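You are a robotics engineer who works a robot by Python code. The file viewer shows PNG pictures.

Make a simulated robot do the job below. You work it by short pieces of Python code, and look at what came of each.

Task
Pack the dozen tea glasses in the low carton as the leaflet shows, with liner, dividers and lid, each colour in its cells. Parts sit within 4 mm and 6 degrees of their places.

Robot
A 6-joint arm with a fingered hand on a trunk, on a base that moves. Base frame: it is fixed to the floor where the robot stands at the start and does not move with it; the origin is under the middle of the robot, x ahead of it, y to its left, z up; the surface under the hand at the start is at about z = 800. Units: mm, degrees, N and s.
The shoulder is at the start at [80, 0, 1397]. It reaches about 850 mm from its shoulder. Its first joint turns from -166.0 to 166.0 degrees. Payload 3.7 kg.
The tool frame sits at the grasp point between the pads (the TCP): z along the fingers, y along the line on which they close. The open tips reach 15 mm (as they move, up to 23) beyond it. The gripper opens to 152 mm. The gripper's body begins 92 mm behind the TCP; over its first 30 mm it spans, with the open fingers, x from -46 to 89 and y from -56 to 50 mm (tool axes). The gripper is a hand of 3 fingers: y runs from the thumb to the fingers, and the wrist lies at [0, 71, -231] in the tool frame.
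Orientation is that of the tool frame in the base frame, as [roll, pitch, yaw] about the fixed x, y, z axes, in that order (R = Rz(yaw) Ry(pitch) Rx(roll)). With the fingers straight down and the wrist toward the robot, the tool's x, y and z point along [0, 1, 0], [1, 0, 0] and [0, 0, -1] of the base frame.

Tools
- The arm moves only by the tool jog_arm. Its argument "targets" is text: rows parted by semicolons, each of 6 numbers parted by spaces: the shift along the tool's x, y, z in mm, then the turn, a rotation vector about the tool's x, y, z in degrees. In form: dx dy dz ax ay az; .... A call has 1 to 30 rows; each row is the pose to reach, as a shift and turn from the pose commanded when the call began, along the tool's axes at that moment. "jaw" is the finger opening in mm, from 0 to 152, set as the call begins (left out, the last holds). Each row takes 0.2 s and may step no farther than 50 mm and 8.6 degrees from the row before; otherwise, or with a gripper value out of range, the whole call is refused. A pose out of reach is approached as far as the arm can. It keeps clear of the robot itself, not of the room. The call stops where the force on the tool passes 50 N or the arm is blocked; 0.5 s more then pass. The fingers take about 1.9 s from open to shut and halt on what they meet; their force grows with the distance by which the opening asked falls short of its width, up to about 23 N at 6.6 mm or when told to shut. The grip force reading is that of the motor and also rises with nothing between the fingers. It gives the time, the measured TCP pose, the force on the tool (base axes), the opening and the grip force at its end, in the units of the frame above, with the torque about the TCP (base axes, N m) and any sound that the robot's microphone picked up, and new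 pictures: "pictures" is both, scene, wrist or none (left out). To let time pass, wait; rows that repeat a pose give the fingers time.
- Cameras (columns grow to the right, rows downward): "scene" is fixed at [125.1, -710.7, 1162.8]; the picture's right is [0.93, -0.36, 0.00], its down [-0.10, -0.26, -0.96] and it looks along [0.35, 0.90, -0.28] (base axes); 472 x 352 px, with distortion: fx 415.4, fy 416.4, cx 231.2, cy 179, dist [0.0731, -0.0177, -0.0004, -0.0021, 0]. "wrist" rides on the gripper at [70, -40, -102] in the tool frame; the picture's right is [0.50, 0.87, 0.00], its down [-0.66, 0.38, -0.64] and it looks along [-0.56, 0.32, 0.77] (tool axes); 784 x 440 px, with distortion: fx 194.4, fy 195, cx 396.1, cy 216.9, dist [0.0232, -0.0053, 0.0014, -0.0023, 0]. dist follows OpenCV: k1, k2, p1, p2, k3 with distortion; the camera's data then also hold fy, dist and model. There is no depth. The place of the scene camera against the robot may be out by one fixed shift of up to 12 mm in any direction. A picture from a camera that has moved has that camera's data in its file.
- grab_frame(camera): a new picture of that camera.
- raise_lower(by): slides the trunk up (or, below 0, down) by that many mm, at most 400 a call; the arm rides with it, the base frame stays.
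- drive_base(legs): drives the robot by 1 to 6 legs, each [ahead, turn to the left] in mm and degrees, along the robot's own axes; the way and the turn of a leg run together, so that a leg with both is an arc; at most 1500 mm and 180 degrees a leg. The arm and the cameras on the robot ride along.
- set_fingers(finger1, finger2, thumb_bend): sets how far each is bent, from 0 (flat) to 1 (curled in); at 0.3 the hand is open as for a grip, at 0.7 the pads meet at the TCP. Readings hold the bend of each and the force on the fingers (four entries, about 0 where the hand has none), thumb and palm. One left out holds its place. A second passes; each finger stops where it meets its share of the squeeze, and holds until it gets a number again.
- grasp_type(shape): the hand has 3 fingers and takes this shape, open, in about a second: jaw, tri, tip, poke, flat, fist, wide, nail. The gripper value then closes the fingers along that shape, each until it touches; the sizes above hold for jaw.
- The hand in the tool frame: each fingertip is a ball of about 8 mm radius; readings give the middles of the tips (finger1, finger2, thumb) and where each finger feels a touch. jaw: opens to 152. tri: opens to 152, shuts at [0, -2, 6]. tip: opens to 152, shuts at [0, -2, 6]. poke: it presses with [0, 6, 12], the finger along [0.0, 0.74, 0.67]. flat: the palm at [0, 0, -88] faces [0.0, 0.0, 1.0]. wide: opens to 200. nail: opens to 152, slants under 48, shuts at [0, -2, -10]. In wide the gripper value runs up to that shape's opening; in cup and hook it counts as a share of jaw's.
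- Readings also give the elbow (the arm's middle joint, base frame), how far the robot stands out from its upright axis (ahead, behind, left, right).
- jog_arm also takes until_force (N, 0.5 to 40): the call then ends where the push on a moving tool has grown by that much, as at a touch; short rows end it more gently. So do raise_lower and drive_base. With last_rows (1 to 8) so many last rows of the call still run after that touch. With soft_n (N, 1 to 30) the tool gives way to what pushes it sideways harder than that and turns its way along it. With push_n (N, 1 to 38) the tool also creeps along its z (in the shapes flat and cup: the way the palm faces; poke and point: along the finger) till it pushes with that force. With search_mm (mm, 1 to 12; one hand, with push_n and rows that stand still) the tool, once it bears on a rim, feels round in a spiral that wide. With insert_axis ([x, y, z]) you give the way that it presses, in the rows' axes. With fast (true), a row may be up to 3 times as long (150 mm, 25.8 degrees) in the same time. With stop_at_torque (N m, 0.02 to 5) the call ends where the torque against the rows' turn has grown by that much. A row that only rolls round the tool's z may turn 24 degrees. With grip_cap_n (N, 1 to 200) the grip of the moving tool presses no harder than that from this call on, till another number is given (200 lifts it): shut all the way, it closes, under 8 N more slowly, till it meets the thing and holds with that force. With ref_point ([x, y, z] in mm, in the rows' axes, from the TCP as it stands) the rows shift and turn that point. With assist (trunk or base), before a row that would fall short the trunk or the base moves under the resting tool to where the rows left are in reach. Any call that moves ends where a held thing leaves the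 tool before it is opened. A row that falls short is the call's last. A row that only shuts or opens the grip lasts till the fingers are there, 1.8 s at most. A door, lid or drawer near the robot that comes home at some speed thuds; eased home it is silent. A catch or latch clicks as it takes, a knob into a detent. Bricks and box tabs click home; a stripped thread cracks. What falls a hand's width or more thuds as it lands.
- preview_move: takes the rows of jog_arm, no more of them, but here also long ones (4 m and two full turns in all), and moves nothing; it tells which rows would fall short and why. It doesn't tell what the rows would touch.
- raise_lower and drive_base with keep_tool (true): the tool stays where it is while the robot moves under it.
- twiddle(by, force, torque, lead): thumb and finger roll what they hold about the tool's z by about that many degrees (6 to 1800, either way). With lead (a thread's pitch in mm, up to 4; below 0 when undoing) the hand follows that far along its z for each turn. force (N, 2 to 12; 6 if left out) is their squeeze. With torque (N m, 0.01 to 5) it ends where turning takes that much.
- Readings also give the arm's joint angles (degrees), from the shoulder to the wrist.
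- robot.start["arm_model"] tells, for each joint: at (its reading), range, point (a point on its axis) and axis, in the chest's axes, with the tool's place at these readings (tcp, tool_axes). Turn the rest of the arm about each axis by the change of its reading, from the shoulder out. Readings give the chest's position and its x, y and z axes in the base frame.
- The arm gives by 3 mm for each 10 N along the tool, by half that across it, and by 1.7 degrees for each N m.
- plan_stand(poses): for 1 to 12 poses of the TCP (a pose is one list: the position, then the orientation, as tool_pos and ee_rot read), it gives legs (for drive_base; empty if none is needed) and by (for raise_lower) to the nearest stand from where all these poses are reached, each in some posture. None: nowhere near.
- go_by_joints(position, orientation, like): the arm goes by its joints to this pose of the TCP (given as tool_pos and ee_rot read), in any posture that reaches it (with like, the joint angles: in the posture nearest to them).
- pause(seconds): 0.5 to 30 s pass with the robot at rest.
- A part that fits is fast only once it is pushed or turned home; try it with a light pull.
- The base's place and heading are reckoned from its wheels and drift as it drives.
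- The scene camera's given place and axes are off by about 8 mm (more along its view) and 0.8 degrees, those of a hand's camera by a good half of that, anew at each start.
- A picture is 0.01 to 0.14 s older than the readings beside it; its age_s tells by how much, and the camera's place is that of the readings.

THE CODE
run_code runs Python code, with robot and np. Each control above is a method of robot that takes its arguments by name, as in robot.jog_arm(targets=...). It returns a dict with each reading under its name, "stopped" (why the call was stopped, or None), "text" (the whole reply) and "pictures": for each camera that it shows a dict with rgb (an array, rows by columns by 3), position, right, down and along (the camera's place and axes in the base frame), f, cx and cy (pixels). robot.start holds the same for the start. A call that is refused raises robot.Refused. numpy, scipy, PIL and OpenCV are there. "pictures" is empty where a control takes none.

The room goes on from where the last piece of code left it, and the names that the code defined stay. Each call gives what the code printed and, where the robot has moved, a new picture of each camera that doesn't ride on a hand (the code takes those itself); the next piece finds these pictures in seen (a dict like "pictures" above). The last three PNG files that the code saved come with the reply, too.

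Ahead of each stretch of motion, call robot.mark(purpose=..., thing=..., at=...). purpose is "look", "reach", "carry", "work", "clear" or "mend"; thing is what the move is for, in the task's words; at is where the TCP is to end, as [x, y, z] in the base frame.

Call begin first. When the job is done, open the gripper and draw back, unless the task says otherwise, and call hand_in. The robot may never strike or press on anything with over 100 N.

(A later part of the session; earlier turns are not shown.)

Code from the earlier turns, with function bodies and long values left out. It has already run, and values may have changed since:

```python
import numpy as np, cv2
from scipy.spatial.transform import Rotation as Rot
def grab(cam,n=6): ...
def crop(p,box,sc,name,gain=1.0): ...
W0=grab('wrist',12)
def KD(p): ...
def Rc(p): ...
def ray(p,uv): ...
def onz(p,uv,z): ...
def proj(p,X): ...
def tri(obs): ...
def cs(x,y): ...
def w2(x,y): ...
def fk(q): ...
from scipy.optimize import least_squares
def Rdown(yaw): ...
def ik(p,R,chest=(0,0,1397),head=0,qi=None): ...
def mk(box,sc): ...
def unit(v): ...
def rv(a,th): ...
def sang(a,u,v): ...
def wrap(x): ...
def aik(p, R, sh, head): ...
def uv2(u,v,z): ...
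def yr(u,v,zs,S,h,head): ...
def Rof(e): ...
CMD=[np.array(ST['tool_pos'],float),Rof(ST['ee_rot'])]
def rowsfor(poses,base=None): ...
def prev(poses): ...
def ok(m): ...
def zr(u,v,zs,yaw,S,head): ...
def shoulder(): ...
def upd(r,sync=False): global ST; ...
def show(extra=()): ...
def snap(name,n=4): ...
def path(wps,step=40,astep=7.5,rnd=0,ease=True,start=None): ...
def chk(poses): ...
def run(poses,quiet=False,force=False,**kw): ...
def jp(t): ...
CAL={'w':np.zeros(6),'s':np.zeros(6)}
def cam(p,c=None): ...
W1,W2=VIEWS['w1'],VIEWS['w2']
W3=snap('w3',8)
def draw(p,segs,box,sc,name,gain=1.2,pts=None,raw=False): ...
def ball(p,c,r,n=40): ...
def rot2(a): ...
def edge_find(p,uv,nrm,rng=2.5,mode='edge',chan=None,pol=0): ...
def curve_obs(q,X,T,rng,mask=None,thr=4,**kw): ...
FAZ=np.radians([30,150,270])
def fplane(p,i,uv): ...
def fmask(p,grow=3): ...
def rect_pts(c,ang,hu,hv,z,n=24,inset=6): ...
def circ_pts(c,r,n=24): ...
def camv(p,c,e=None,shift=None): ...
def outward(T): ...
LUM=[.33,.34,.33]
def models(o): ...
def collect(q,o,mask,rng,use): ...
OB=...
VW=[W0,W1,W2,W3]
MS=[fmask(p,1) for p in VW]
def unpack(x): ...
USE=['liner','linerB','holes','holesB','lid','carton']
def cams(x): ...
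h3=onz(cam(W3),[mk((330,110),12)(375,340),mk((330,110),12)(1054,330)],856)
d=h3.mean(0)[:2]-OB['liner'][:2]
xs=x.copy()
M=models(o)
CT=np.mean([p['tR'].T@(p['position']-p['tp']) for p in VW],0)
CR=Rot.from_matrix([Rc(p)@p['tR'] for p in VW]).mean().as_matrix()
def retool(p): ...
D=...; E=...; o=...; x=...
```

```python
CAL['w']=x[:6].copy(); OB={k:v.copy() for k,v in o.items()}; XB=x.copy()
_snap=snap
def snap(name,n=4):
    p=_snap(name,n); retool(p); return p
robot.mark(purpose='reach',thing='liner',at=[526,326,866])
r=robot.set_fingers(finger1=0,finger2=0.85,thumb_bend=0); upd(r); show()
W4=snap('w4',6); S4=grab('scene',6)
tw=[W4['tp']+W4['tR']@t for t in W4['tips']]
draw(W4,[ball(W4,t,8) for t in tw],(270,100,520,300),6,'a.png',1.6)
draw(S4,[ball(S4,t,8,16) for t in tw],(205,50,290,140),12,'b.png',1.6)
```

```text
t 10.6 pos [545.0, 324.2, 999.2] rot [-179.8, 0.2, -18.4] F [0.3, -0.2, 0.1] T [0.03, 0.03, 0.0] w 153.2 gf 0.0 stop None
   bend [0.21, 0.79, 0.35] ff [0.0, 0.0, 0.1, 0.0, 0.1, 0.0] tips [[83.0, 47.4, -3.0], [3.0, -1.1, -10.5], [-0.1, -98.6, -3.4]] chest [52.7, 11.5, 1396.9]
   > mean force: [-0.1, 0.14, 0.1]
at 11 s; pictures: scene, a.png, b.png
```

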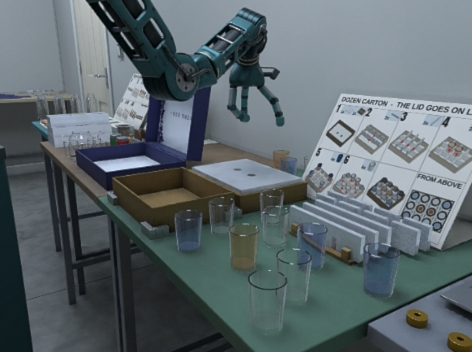

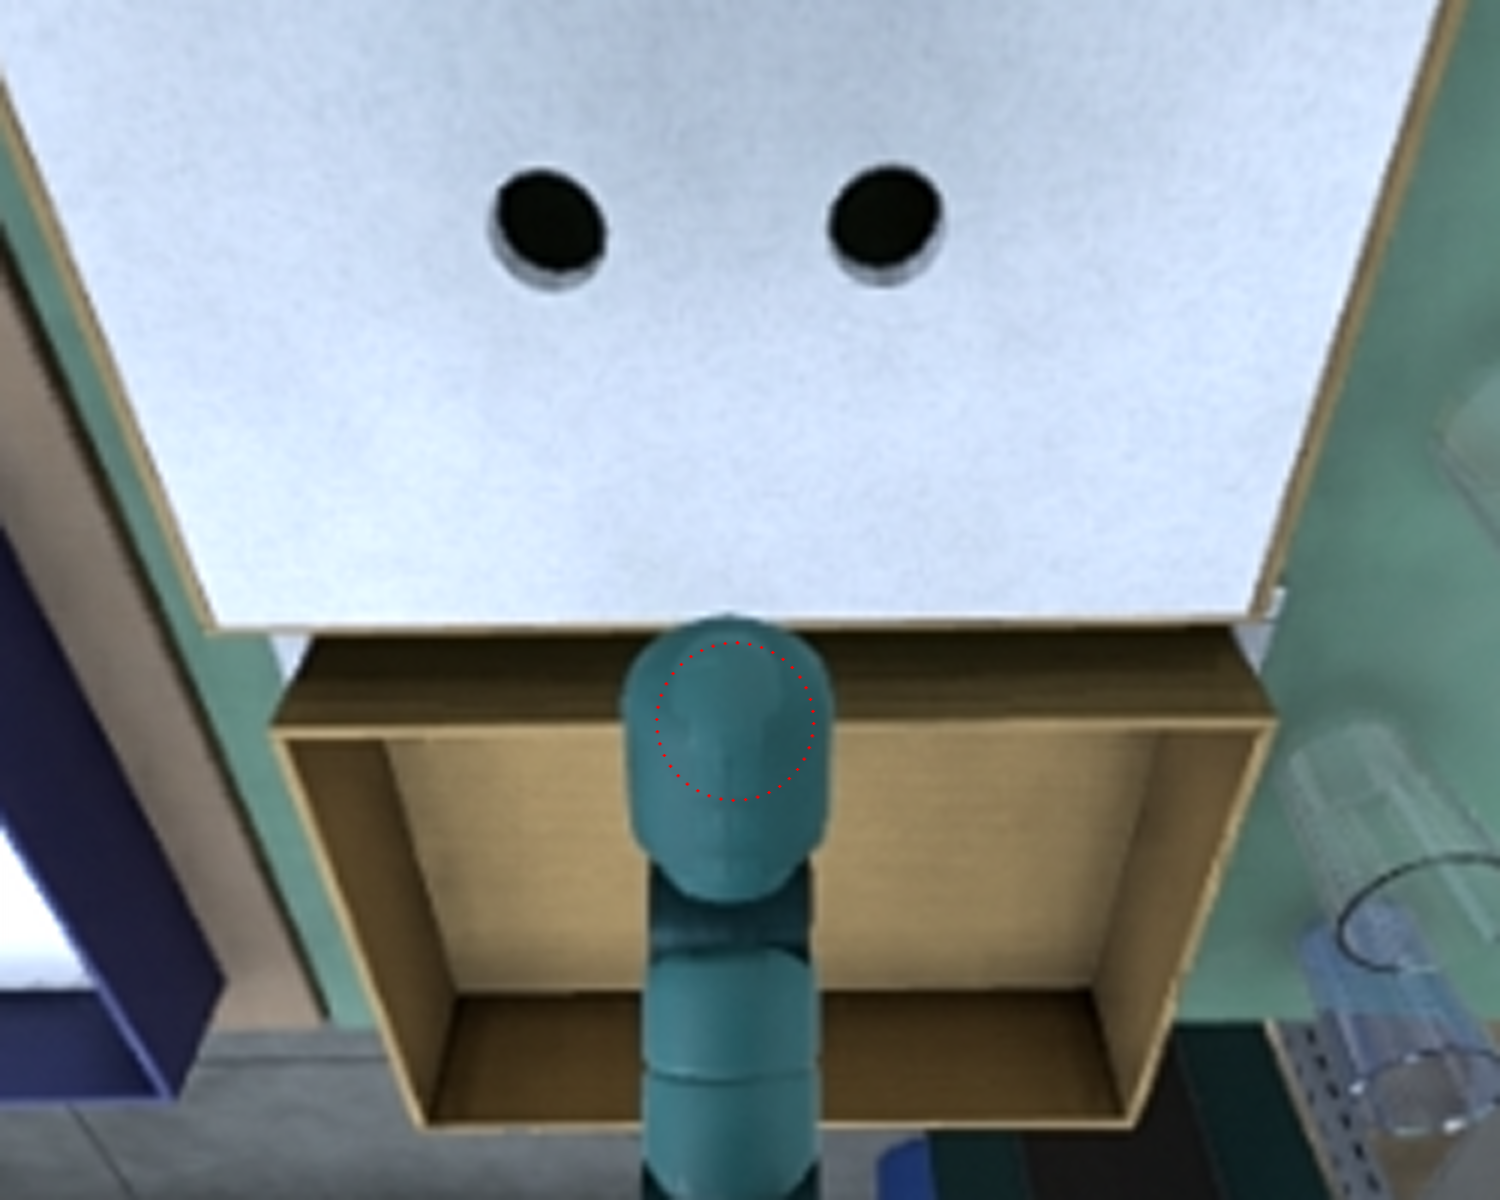

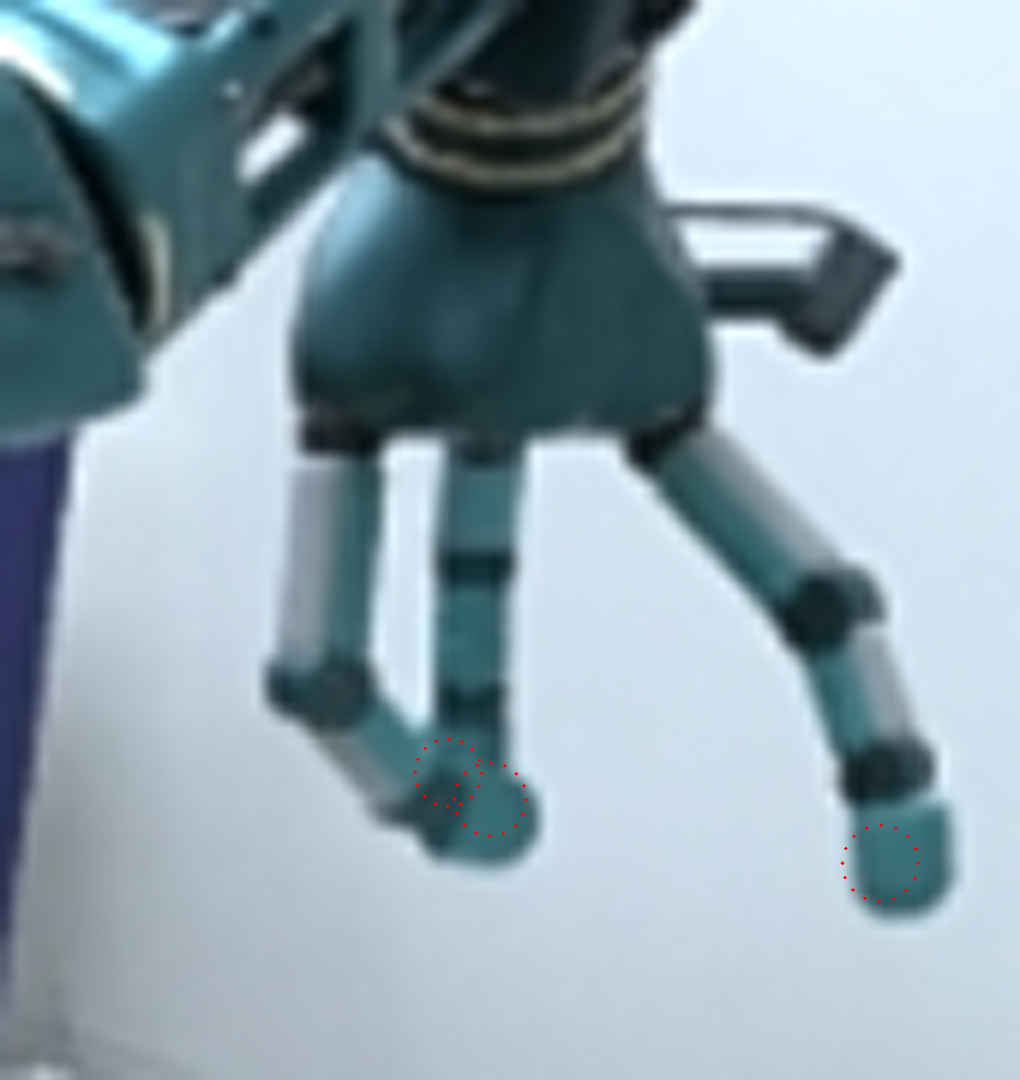

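```python
r=robot.set_fingers(finger1=0.55,thumb_bend=0.55); upd(r); show()
W5=snap('w5',6); S5=grab('scene',6)
tw=[W5['tp']+W5['tR']@t for t in W5['tips']]
draw(W5,[ball(W5,t,8) for t in tw],(270,110,520,300),6,'a.png',1.6)
draw(S5,[ball(S5,t,8,16) for t in tw],(205,50,290,140),12,'b.png',1.6)
```

```text
t 11.9 pos [544.9, 324.2, 999.2] rot [-179.8, 0.3, -18.4] F [0.0, 0.4, 0.3] T [0.0, 0.02, -0.02] w 54.3 gf 0.0 stop None
   bend [0.52, 0.85, 0.55] ff [0.0, 0.0, 0.0, 0.0, 0.0, 0.1] tips [[37.0, 20.3, 8.1], [11.2, -7.3, -18.3], [0.6, -36.4, 6.1]] chest [52.7, 11.5, 1396.9]
   > mean force: [-0.04, 0.06, -0.17]
at 12 s; pictures: scene, a.png, b.png
```

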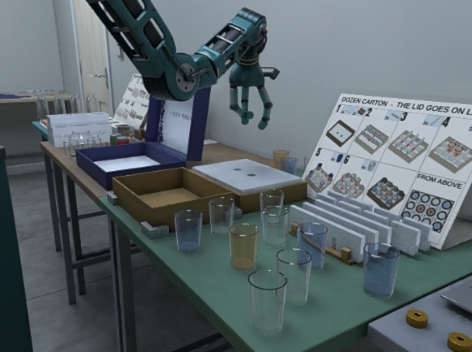

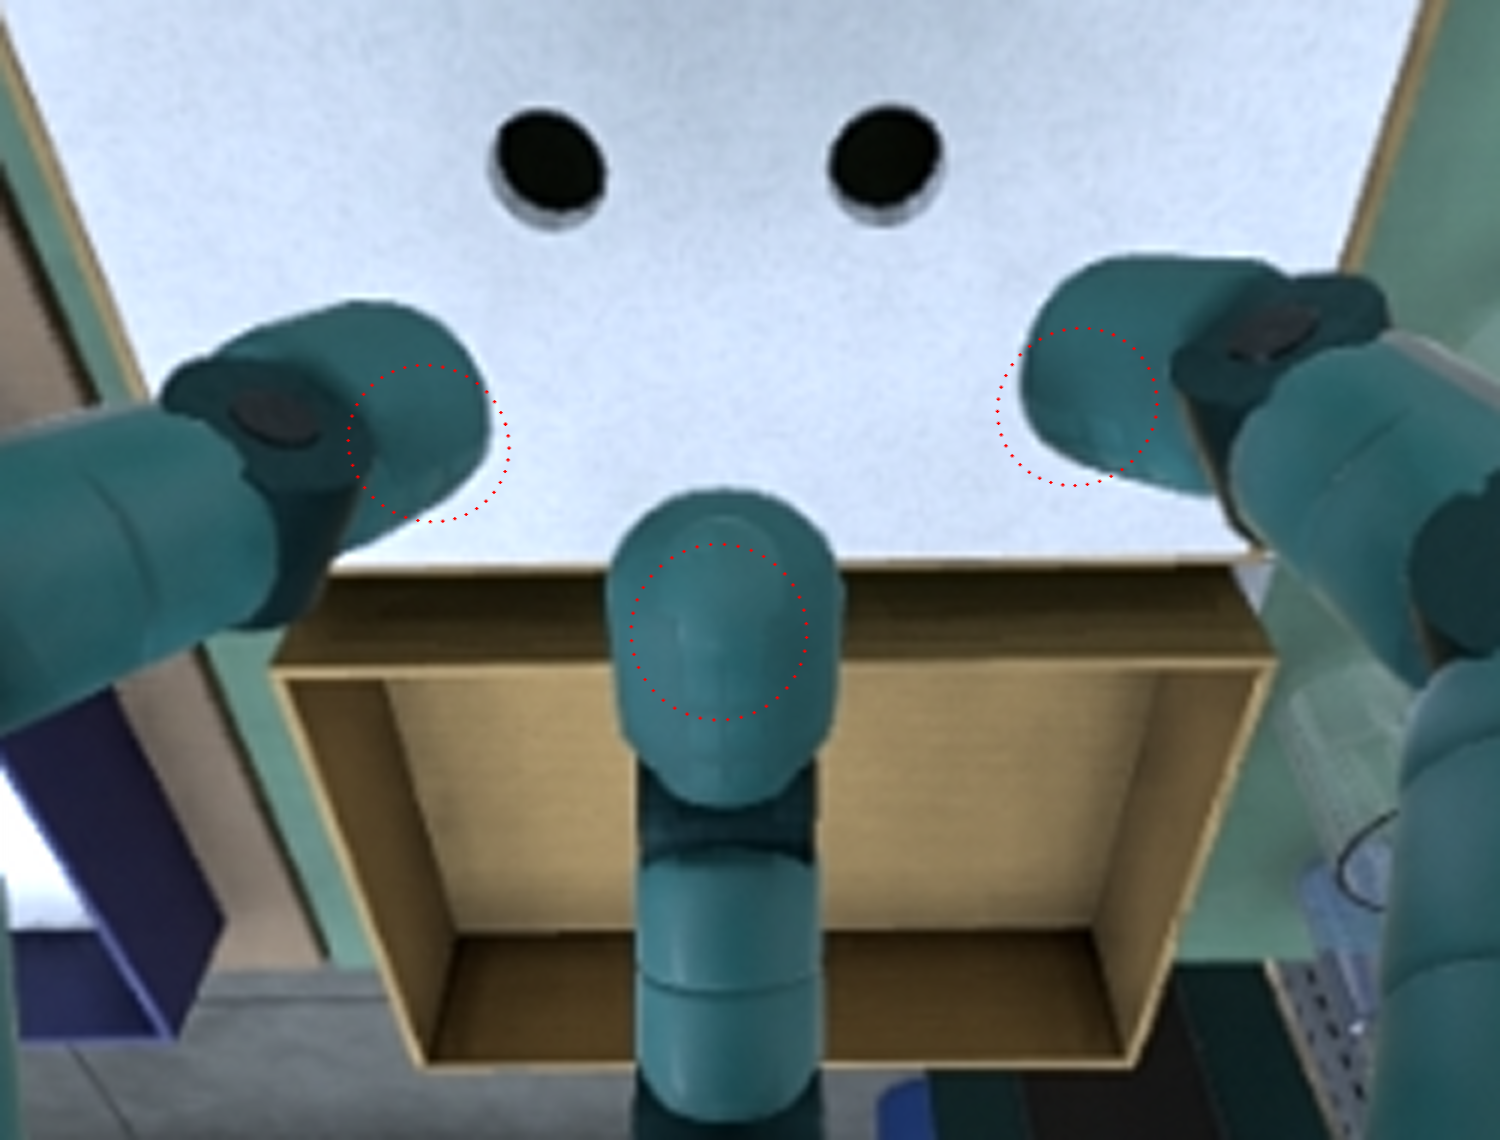

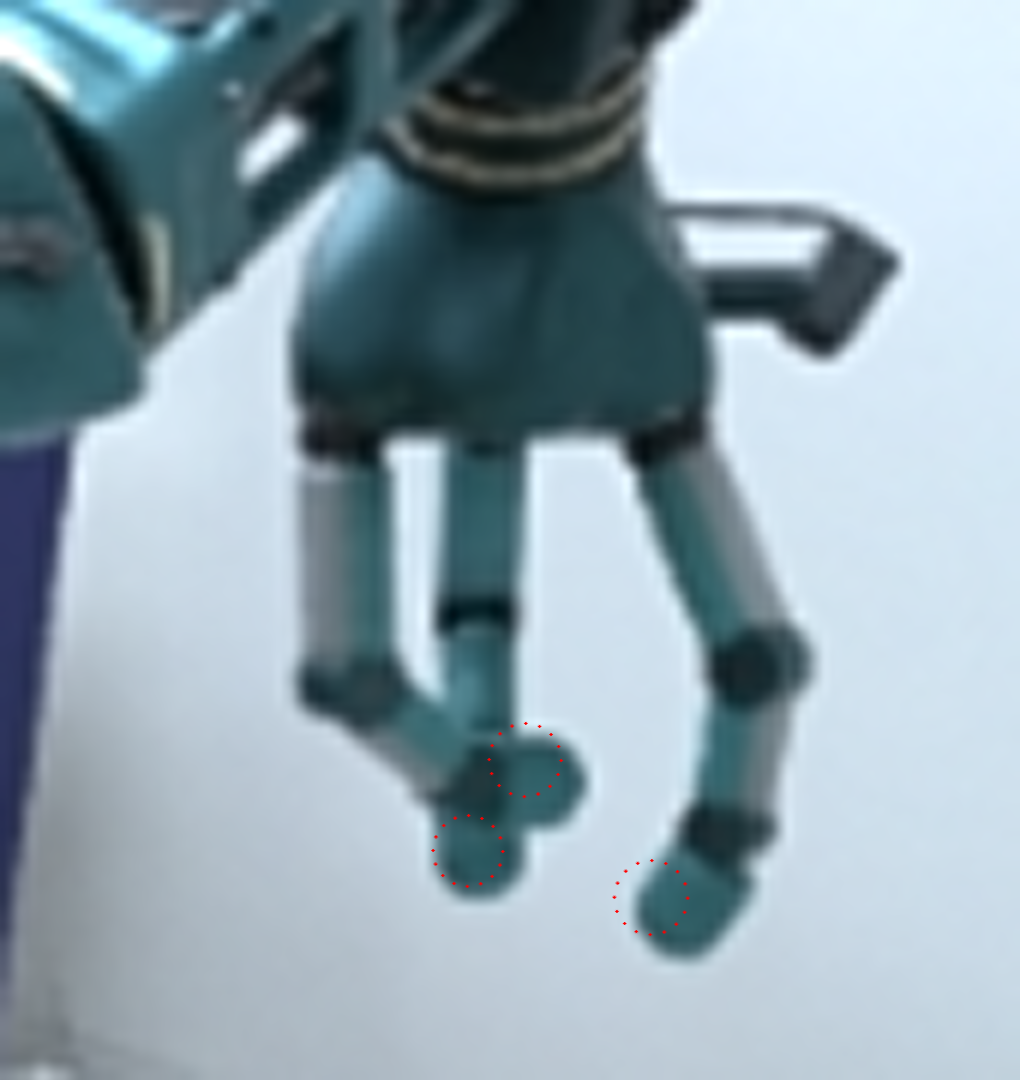

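```python
run(path([([526.3,325.8,890],Rdown(-17.5))],step=35))
W6=snap('w6',6); S6=grab('scene',6)
crop(W6,(0,0,784,440),2,'b.png',1.2)
tw=[W6['tp']+W6['tR']@t for t in W6['tips']]
M=models(OB)
draw(W6,[ball(W6,t,8) for t in tw]+[M['holes'][0]],(290,110,500,240),7,'a.png',1.4)
```

```text
t 13.4 pos [525.3, 325.1, 891.4] rot [-180.0, 0.1, -17.6] F [-0.6, -0.7, 0.3] T [-0.01, -0.01, -0.01] w 49.7 gf 0.1 stop None
   bend [0.55, 0.85, 0.55] ff [0.0, 0.0, 0.1, 0.1, 0.0, 0.1] tips [[30.9, 19.7, 6.3], [11.2, -7.3, -18.3], [0.6, -36.4, 6.1]] chest [52.7, 11.5, 1396.9]
   > joints allow a turn about the tool's z of: [30.0, -90.0]
at 13 s; pictures: scene, b.png, a.png
```

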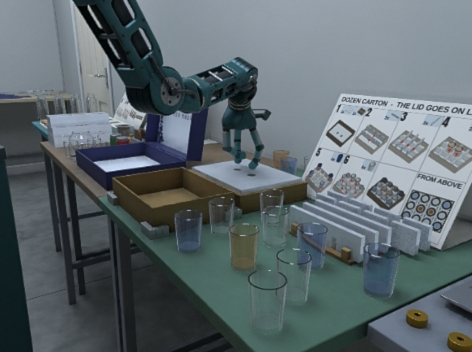

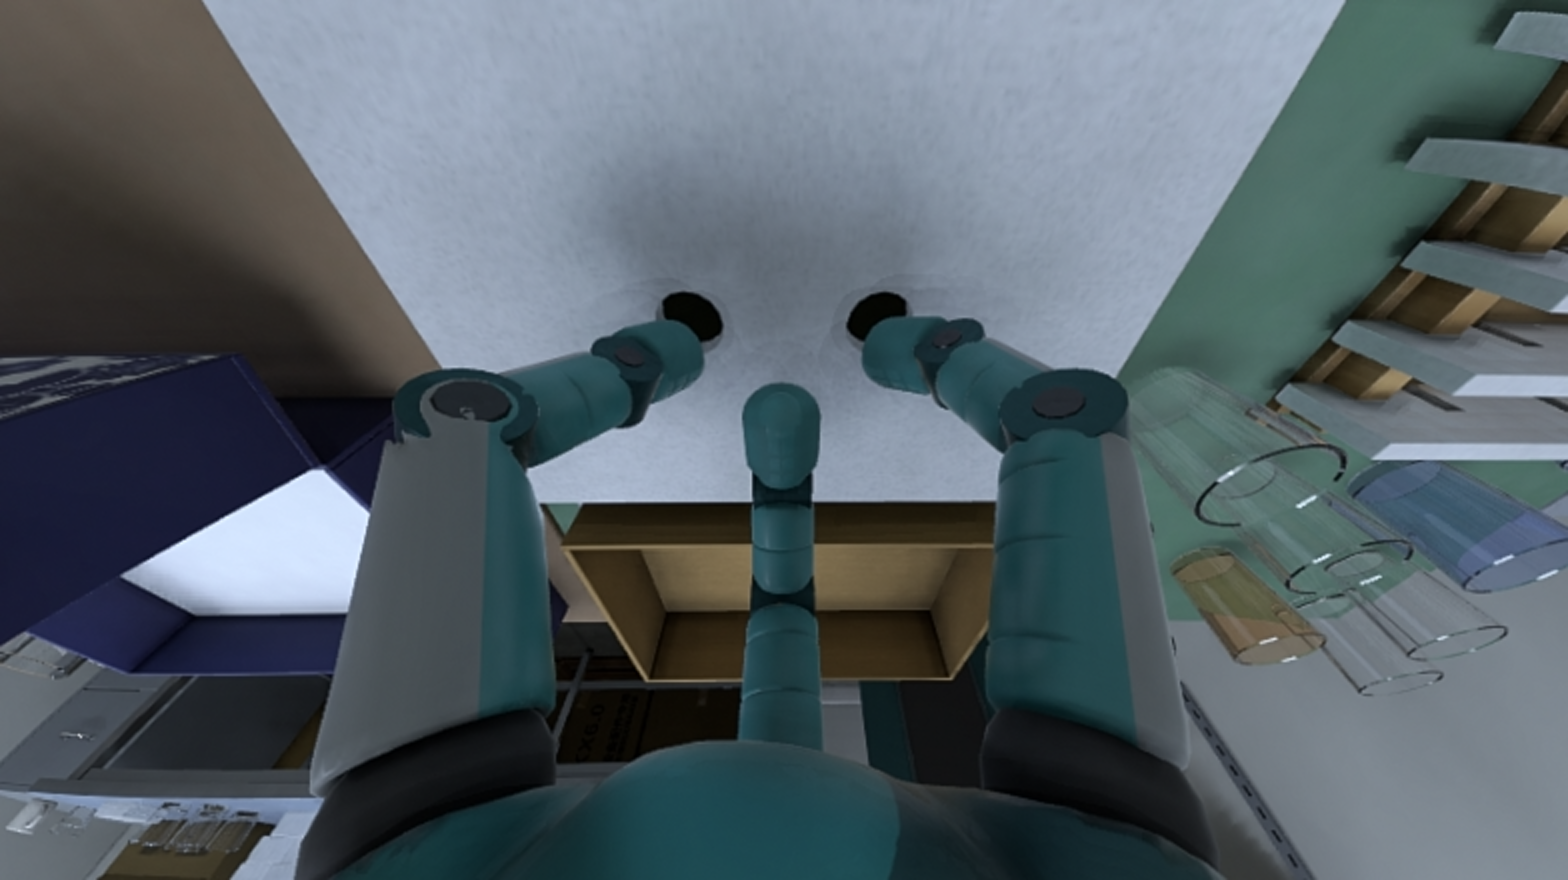

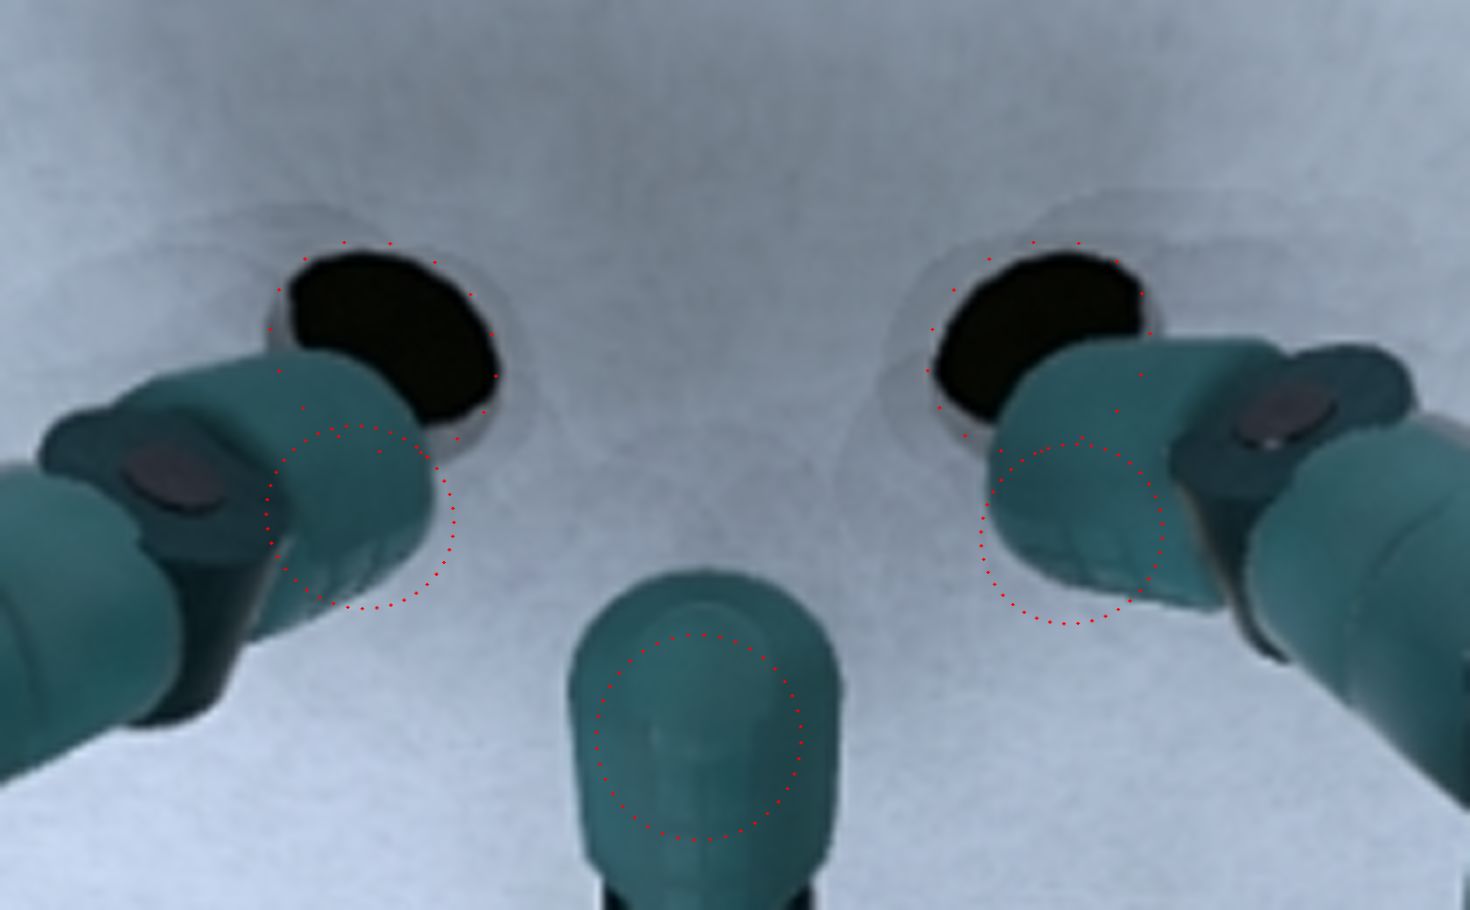

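```python
def capsule_sil(q,p,i,rs,zs,sl,R,ph):
    """silhouette points of the ball end, at angles ph about the view ray measured from the finger's direction"""
    e=np.array([np.cos(FAZ[i]),np.sin(FAZ[i]),0]); c=p['tp']+p['tR']@(rs*e+[0,0,zs]); ax=p['tR']@(-np.sin(np.radians(sl))*e+[0,0,np.cos(np.radians(sl))])
    d=c-q['position']; D=np.linalg.norm(d); d=d/D; a=unit(ax-d*(ax@d)); b=np.cross(d,a); t=np.radians(ph)[:,None]
    return c-d*R*R/D+R*np.sqrt(1-R*R/D/D)*(np.cos(t)*a+np.sin(t)*b), -np.sin(t)*a+np.cos(t)*b
PH=np.linspace(-90,90,13)
FG=[(W3,(0,1,2),1),(W6,(0,2),2),(W0,(0,1,2),0),(W1,(0,1,2),0)]
SL=[3,35,38]
xf=np.r_[CAL['w'],10.3,86,8,43,8,39,8]
for it,rng in enumerate((6,4,2.5,2)):
    FD=[]
    for p,fs,g in FG:
        q=cam(p,xf[:6])
        for i in fs:
            X,T=capsule_sil(q,p,i,xf[7+2*g],xf[8+2*g],SL[g],xf[6],PH)
            FD.append((p,i,g)+curve_obs(q,X,T,rng,None,thr=5))
    def fres(c,fp):
        r=[]
        for p,i,g,idx,uv,n in FD:
            q=cam(p,c); X,T=capsule_sil(q,p,i,fp[1+2*g],fp[2+2*g],SL[g],fp[0],PH)
            e=((proj(q,X[idx])-uv)*n).sum(1)/0.6; r.append(e/np.sqrt(np.sqrt(1+e*e/2)))
        return np.concatenate(r)
    def f(y): return np.r_[fres(y[:6],y[6:]),(y[:3]-CAL['w'][:3])/0.2,(y[3:6]-CAL['w'][3:])/4,(y[8]-7.5)/1.5,(y[10]-7.5)/1.5,(y[7]-y[9]-43.2)/0.7]
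    R_=least_squares(f,xf); xf=R_.x; print(xf,np.sqrt(np.mean(R_.fun**2)),len(R_.fun))
for nm,pp in (('a.png',W3),('b.png',W6),('c.png',W0)):
    q=cam(pp,xf[:6])
    draw(q,[capsule_sil(q,p,i,xf[7+2*g],xf[8+2*g],SL[g],xf[6],np.linspace(-180,180,49))[0] for p,i,g,*_ in FD if p is pp],(270,110,520,270) if pp is not W0 else (190,100,600,300),6 if pp is not W0 else 4,nm,1.6,pts=np.vstack([d[4] for d in FD if d[0] is pp]),raw=True)
```

```text
[-0.06 -0.27 -0.32  3.02 -1.59  0.   10.95 88.35  6.23 45.08  8.66 41.57  8.83] 1.2081625058073815 132
[-0.27 -0.38 -0.36  2.83 -1.01  0.91 11.12 88.24  6.52 44.88  8.33 41.38  9.13] 0.7755647362214317 148
[-0.28 -0.37 -0.36  2.81 -0.94  1.1  11.06 88.13  6.54 44.76  8.29 41.24  8.95] 0.7623064473277607 151
[-0.3  -0.38 -0.38  2.77 -0.81  1.39 10.95 87.95  6.6  44.55  8.21 41.03  8.86] 0.7198683833229916 150
at 13 s; pictures: a.png, b.png, c.png
```

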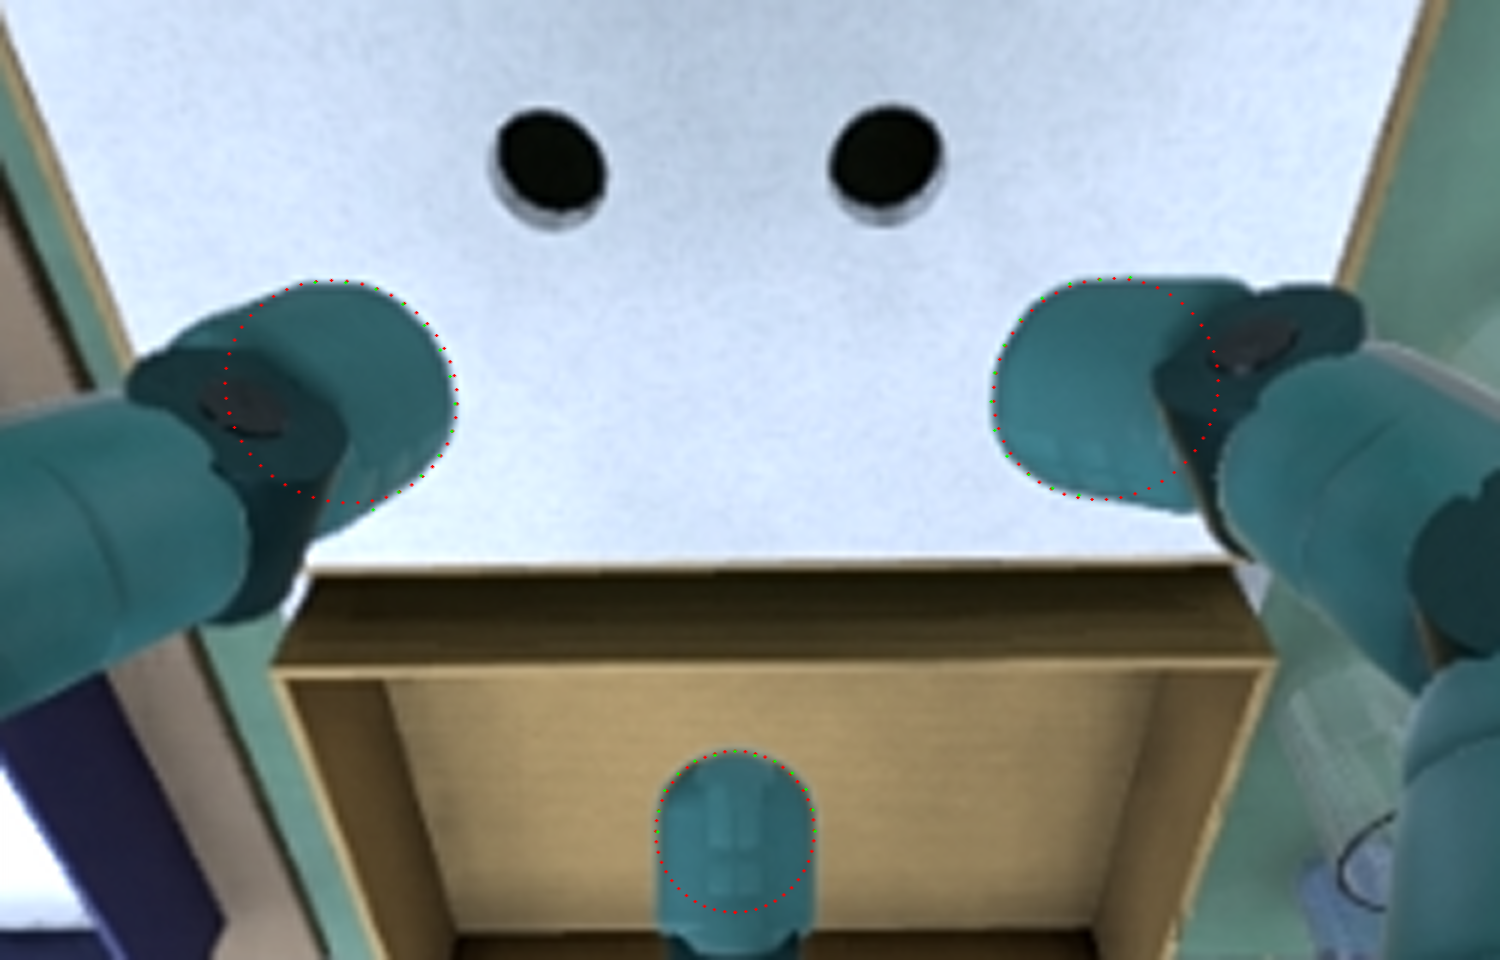

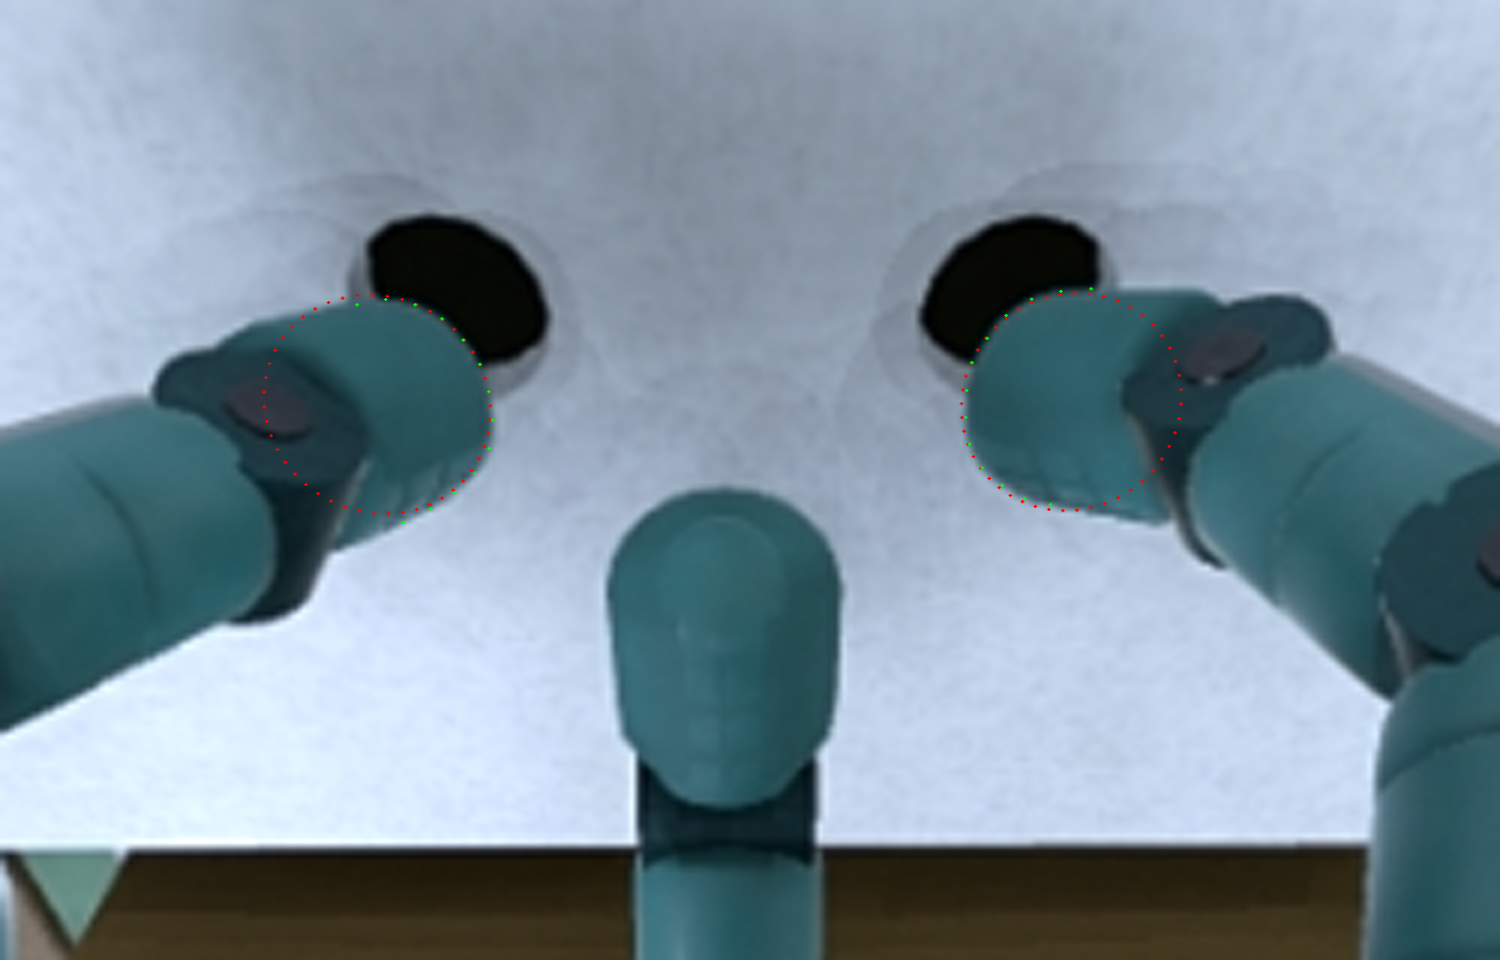

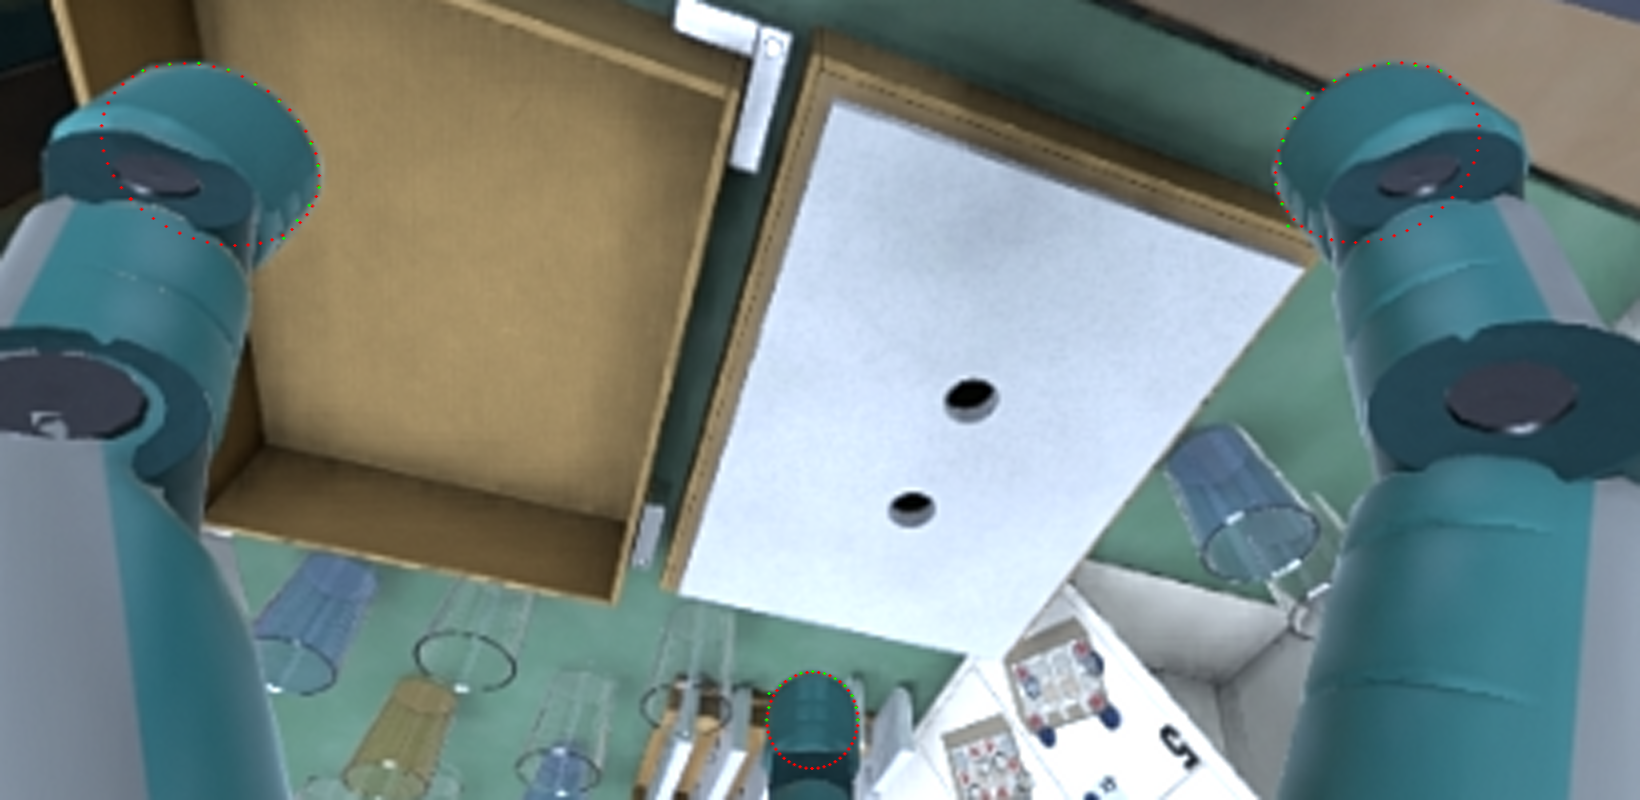

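```python
VW=[W0,W1,W2,W3,W4,W6]; MS=[fmask(p,1) for p in VW]
def unpack(x):
    o={'liner':x[9:17],'lid':x[17:23],'carton':x[23:29]}; return x[:6],x[6:9],o,x[36:].reshape(-1,6)
def cams(x):
    c,sh,o,E=unpack(x); return [camv(p,c,E[i],sh if i<3 else None) for i,p in enumerate(VW)]
x=np.r_[XB[:29],xf[6:],np.zeros(6*len(VW))]
for it,rng in enumerate((3,2.5,1.5,1.2,1.2)):
    c,sh,o,E=unpack(x); D=[collect(q,o,MS[i],rng,USE if VW[i] is not W6 else ['liner','holes','carton']) for i,q in enumerate(cams(x))]
    def f(x):
        c,sh,o,E=unpack(x); M=models(o); r=[]
        for q,ob in zip(cams(x),D):
            for k,i,uv,n in ob: 
                e=((proj(q,M[k][0][i])-uv)*n).sum(1)/0.3; r.append(e/np.sqrt(np.sqrt(1+e*e/2)))
        y=x[29:36]
        r+=[fres(c,y),c[:3]/.5,c[3:]/4,(E[:,:3]/0.12).ravel(),(E[:,3:]/0.35).ravel(),[(y[2]-7)/2,(y[1]-y[3]-43.2)/0.7]]
        return np.concatenate(r)
    R_=least_squares(f,x); x=R_.x
c,sh,o,E=unpack(x); print(len(R_.fun),np.sqrt(np.mean(R_.fun**2)),c,sh,o,x[29:36]); print(E)
print('sd',np.sqrt(np.diag(np.linalg.inv(R_.jac.T@R_.jac)))[:36])
CAL['w']=x[:6].copy(); OB={k:v.copy() for k,v in o.items()}; XB=x.copy()
```

```text
1536 0.6247922973433068 [-0.31 -0.2  -0.32  3.17  0.5   1.83] [-1.76  3.17  0.66] {'liner': array([543.6 , 328.88,  12.29,  96.45, 130.4 , 858.27,  34.03,  11.56]), 'lid': array([545.79, 329.35,  12.27, 104.68, 140.77, 848.23]), 'carton': array([323.4 , 271.14,  12.27,  99.06, 133.18, 862.67])} [10.76 86.56  4.45 43.81  6.01 40.36  6.67]
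[[ 0.03 -0.14 -0.    0.2  -0.28 -0.77]
 [ 0.08  0.07 -0.04 -0.58  0.08  0.55]
 [ 0.18  0.09 -0.03  0.38  0.2   0.32]
 [-0.02 -0.04 -0.04 -0.06 -0.17  0.26]
 [ 0.01  0.03 -0.06 -0.1  -0.23  0.29]
 [-0.03 -0.1   0.12  0.16  0.4  -0.64]]
sd [0.05 0.05 0.04 0.15 0.97 1.19 0.38 0.39 0.1  0.45 0.24 0.08 0.28 0.38 1.49 0.11 0.05 0.45 0.25 0.08 0.3  0.41 1.5  0.55 0.41 0.09 0.28 0.37 1.5  0.1  0.59
 1.52 0.33 1.54 0.31 1.55]
at 13 s; pictures: none, as the robot has not moved
```

```python
r=robot.set_fingers(finger1=0.557,thumb_bend=0.557); upd(r); show()
Ry=Rdown(-17.73)
run([([525.4,325.0,z],Ry) for z in (884,879,875,872,870,868,866.5,865,863.5,862,860.5)],until_force=3)
W7=snap('w7',6)
crop(W7,(290,110,500,240),7,'a.png',1.4)
```

```text
t 14.3 pos [525.2, 325.1, 891.1] rot [-180.0, 0.1, -17.6] F [0.0, -0.1, -0.2] T [-0.01, 0.01, 0.0] w 49.7 gf 0.0 stop None
   bend [0.55, 0.85, 0.55] ff [0.0, 0.1, 0.0, 0.0, 0.0, 0.0] tips [[30.9, 19.7, 6.3], [11.2, -7.3, -18.3], [0.6, -36.4, 6.1]] chest [52.6, 11.5, 1396.9]
   > mean force: [-0.18, 0.18, 0.23]
t 16.8 pos [524.0, 325.1, 862.2] rot [179.8, -0.1, -17.9] F [-0.1, 0.4, -0.5] T [-0.02, 0.0, 0.02] w 48.8 gf 0.1 stop None
   bend [0.55, 0.85, 0.55] ff [0.1, 0.0, 0.1, 0.0, 0.0, 0.0] tips [[32.6, 18.7, 5.1], [11.2, -7.3, -18.3], [0.6, -36.4, 6.1]] chest [52.5, 11.5, 1396.9]
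   > joints allow a turn about the tool's z of: [30.0, -80.0]
at 17 s; pictures: scene, a.png
```

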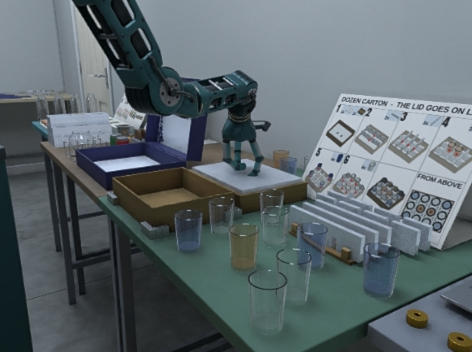

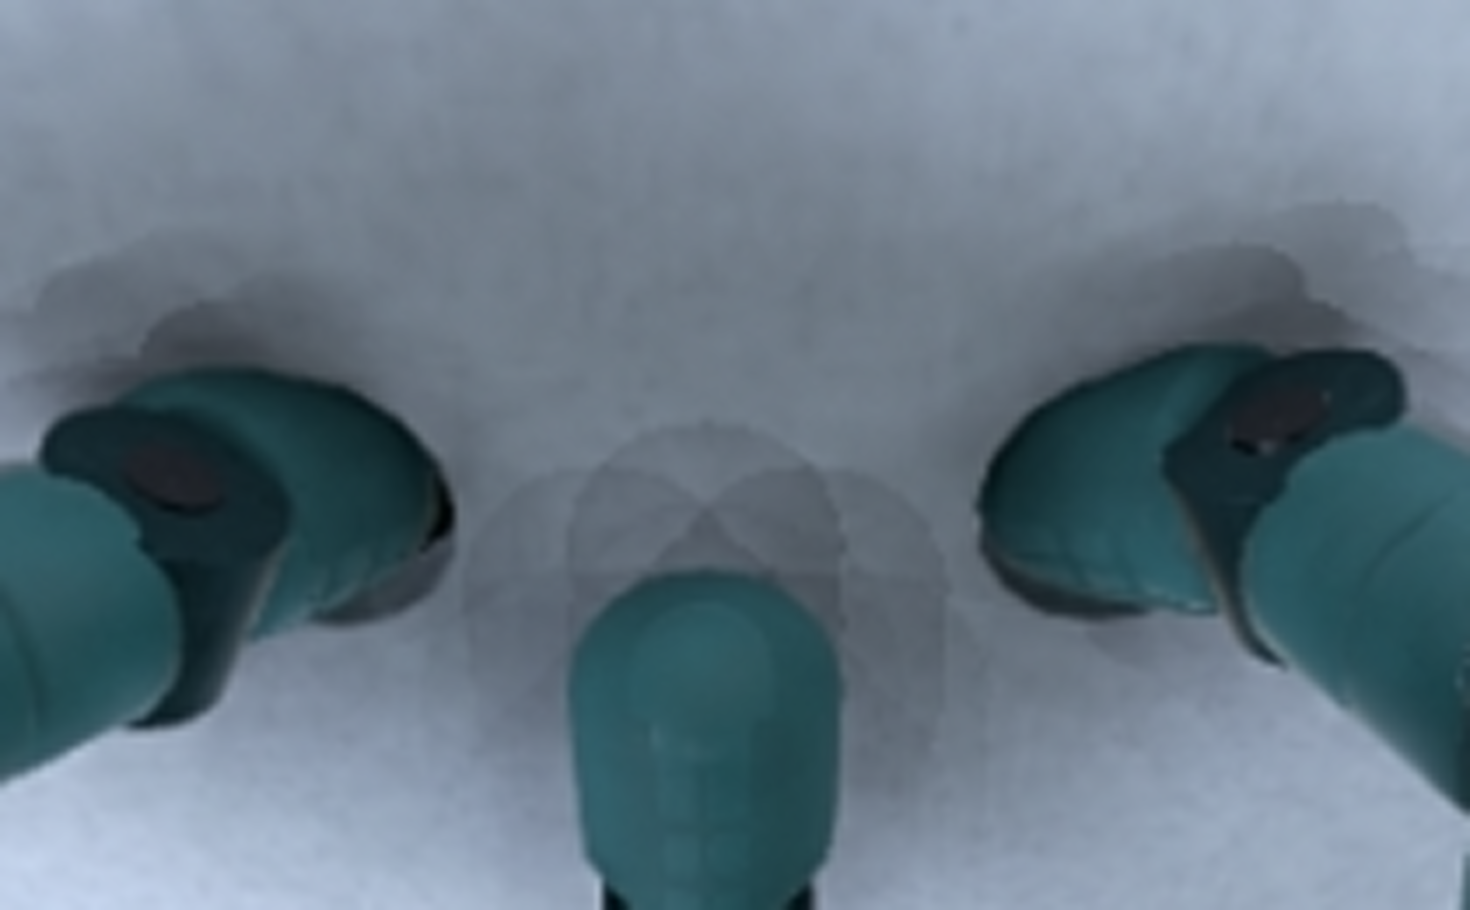

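```python
U=rot2(12.29)@[1,0,0]; V=rot2(12.29)@[0,1,0]; Z=np.array([0,0,1.])
p0=CMD[0].copy()
run([(p0+1.2*U-0.5*V-1*Z,Ry),(p0+2.2*U-0.7*V-2*Z,Ry)],until_force=3,grip_cap_n=15)
robot.mark(purpose='work',thing='liner',at=list(map(float,CMD[0])))
r=robot.set_fingers(finger1=0.63,thumb_bend=0.63); upd(r); show()
W8=snap('w8',6)
crop(W8,(290,110,500,240),7,'a.png',1.4)
```

```text
t 17.5 pos [527.3, 324.1, 859.9] rot [179.9, -0.1, -18.0] F [0.5, 0.1, 0.7] T [-0.05, -0.05, -0.02] w 48.0 gf 0.6 stop None
   bend [0.55, 0.85, 0.55] ff [1.6, 0.0, 0.0, 0.0, 0.0, 0.0] tips [[32.6, 18.7, 5.1], [11.2, -7.3, -18.3], [-0.4, -36.3, 5.9]] chest [52.4, 11.5, 1396.9]
   > touch: [[41.7, 23.8, 1.8], -, -]
   > joints allow a turn about the tool's z of: [30.0, -70.0]
t 18.8 pos [527.3, 323.9, 859.5] rot [179.8, -0.1, -18.0] F [0.3, 0.2, 0.4] T [-0.05, -0.01, 0.03] w 35.1 gf 4.4 stop None
   bend [0.53, 0.85, 0.64] ff [4.4, 0.0, 0.1, 0.0, 4.6, 0.0] tips [[33.7, 19.8, 10.0], [11.2, -7.3, -18.3], [-0.2, -16.1, 3.9]] chest [52.5, 11.5, 1396.9]
   > mean force: [-0.1, 0.21, 1.05]
   > touch: [[32.3, 18.1, 9.8], -, [1.8, -15.2, 4.5]]
at 19 s; pictures: scene, a.png
```

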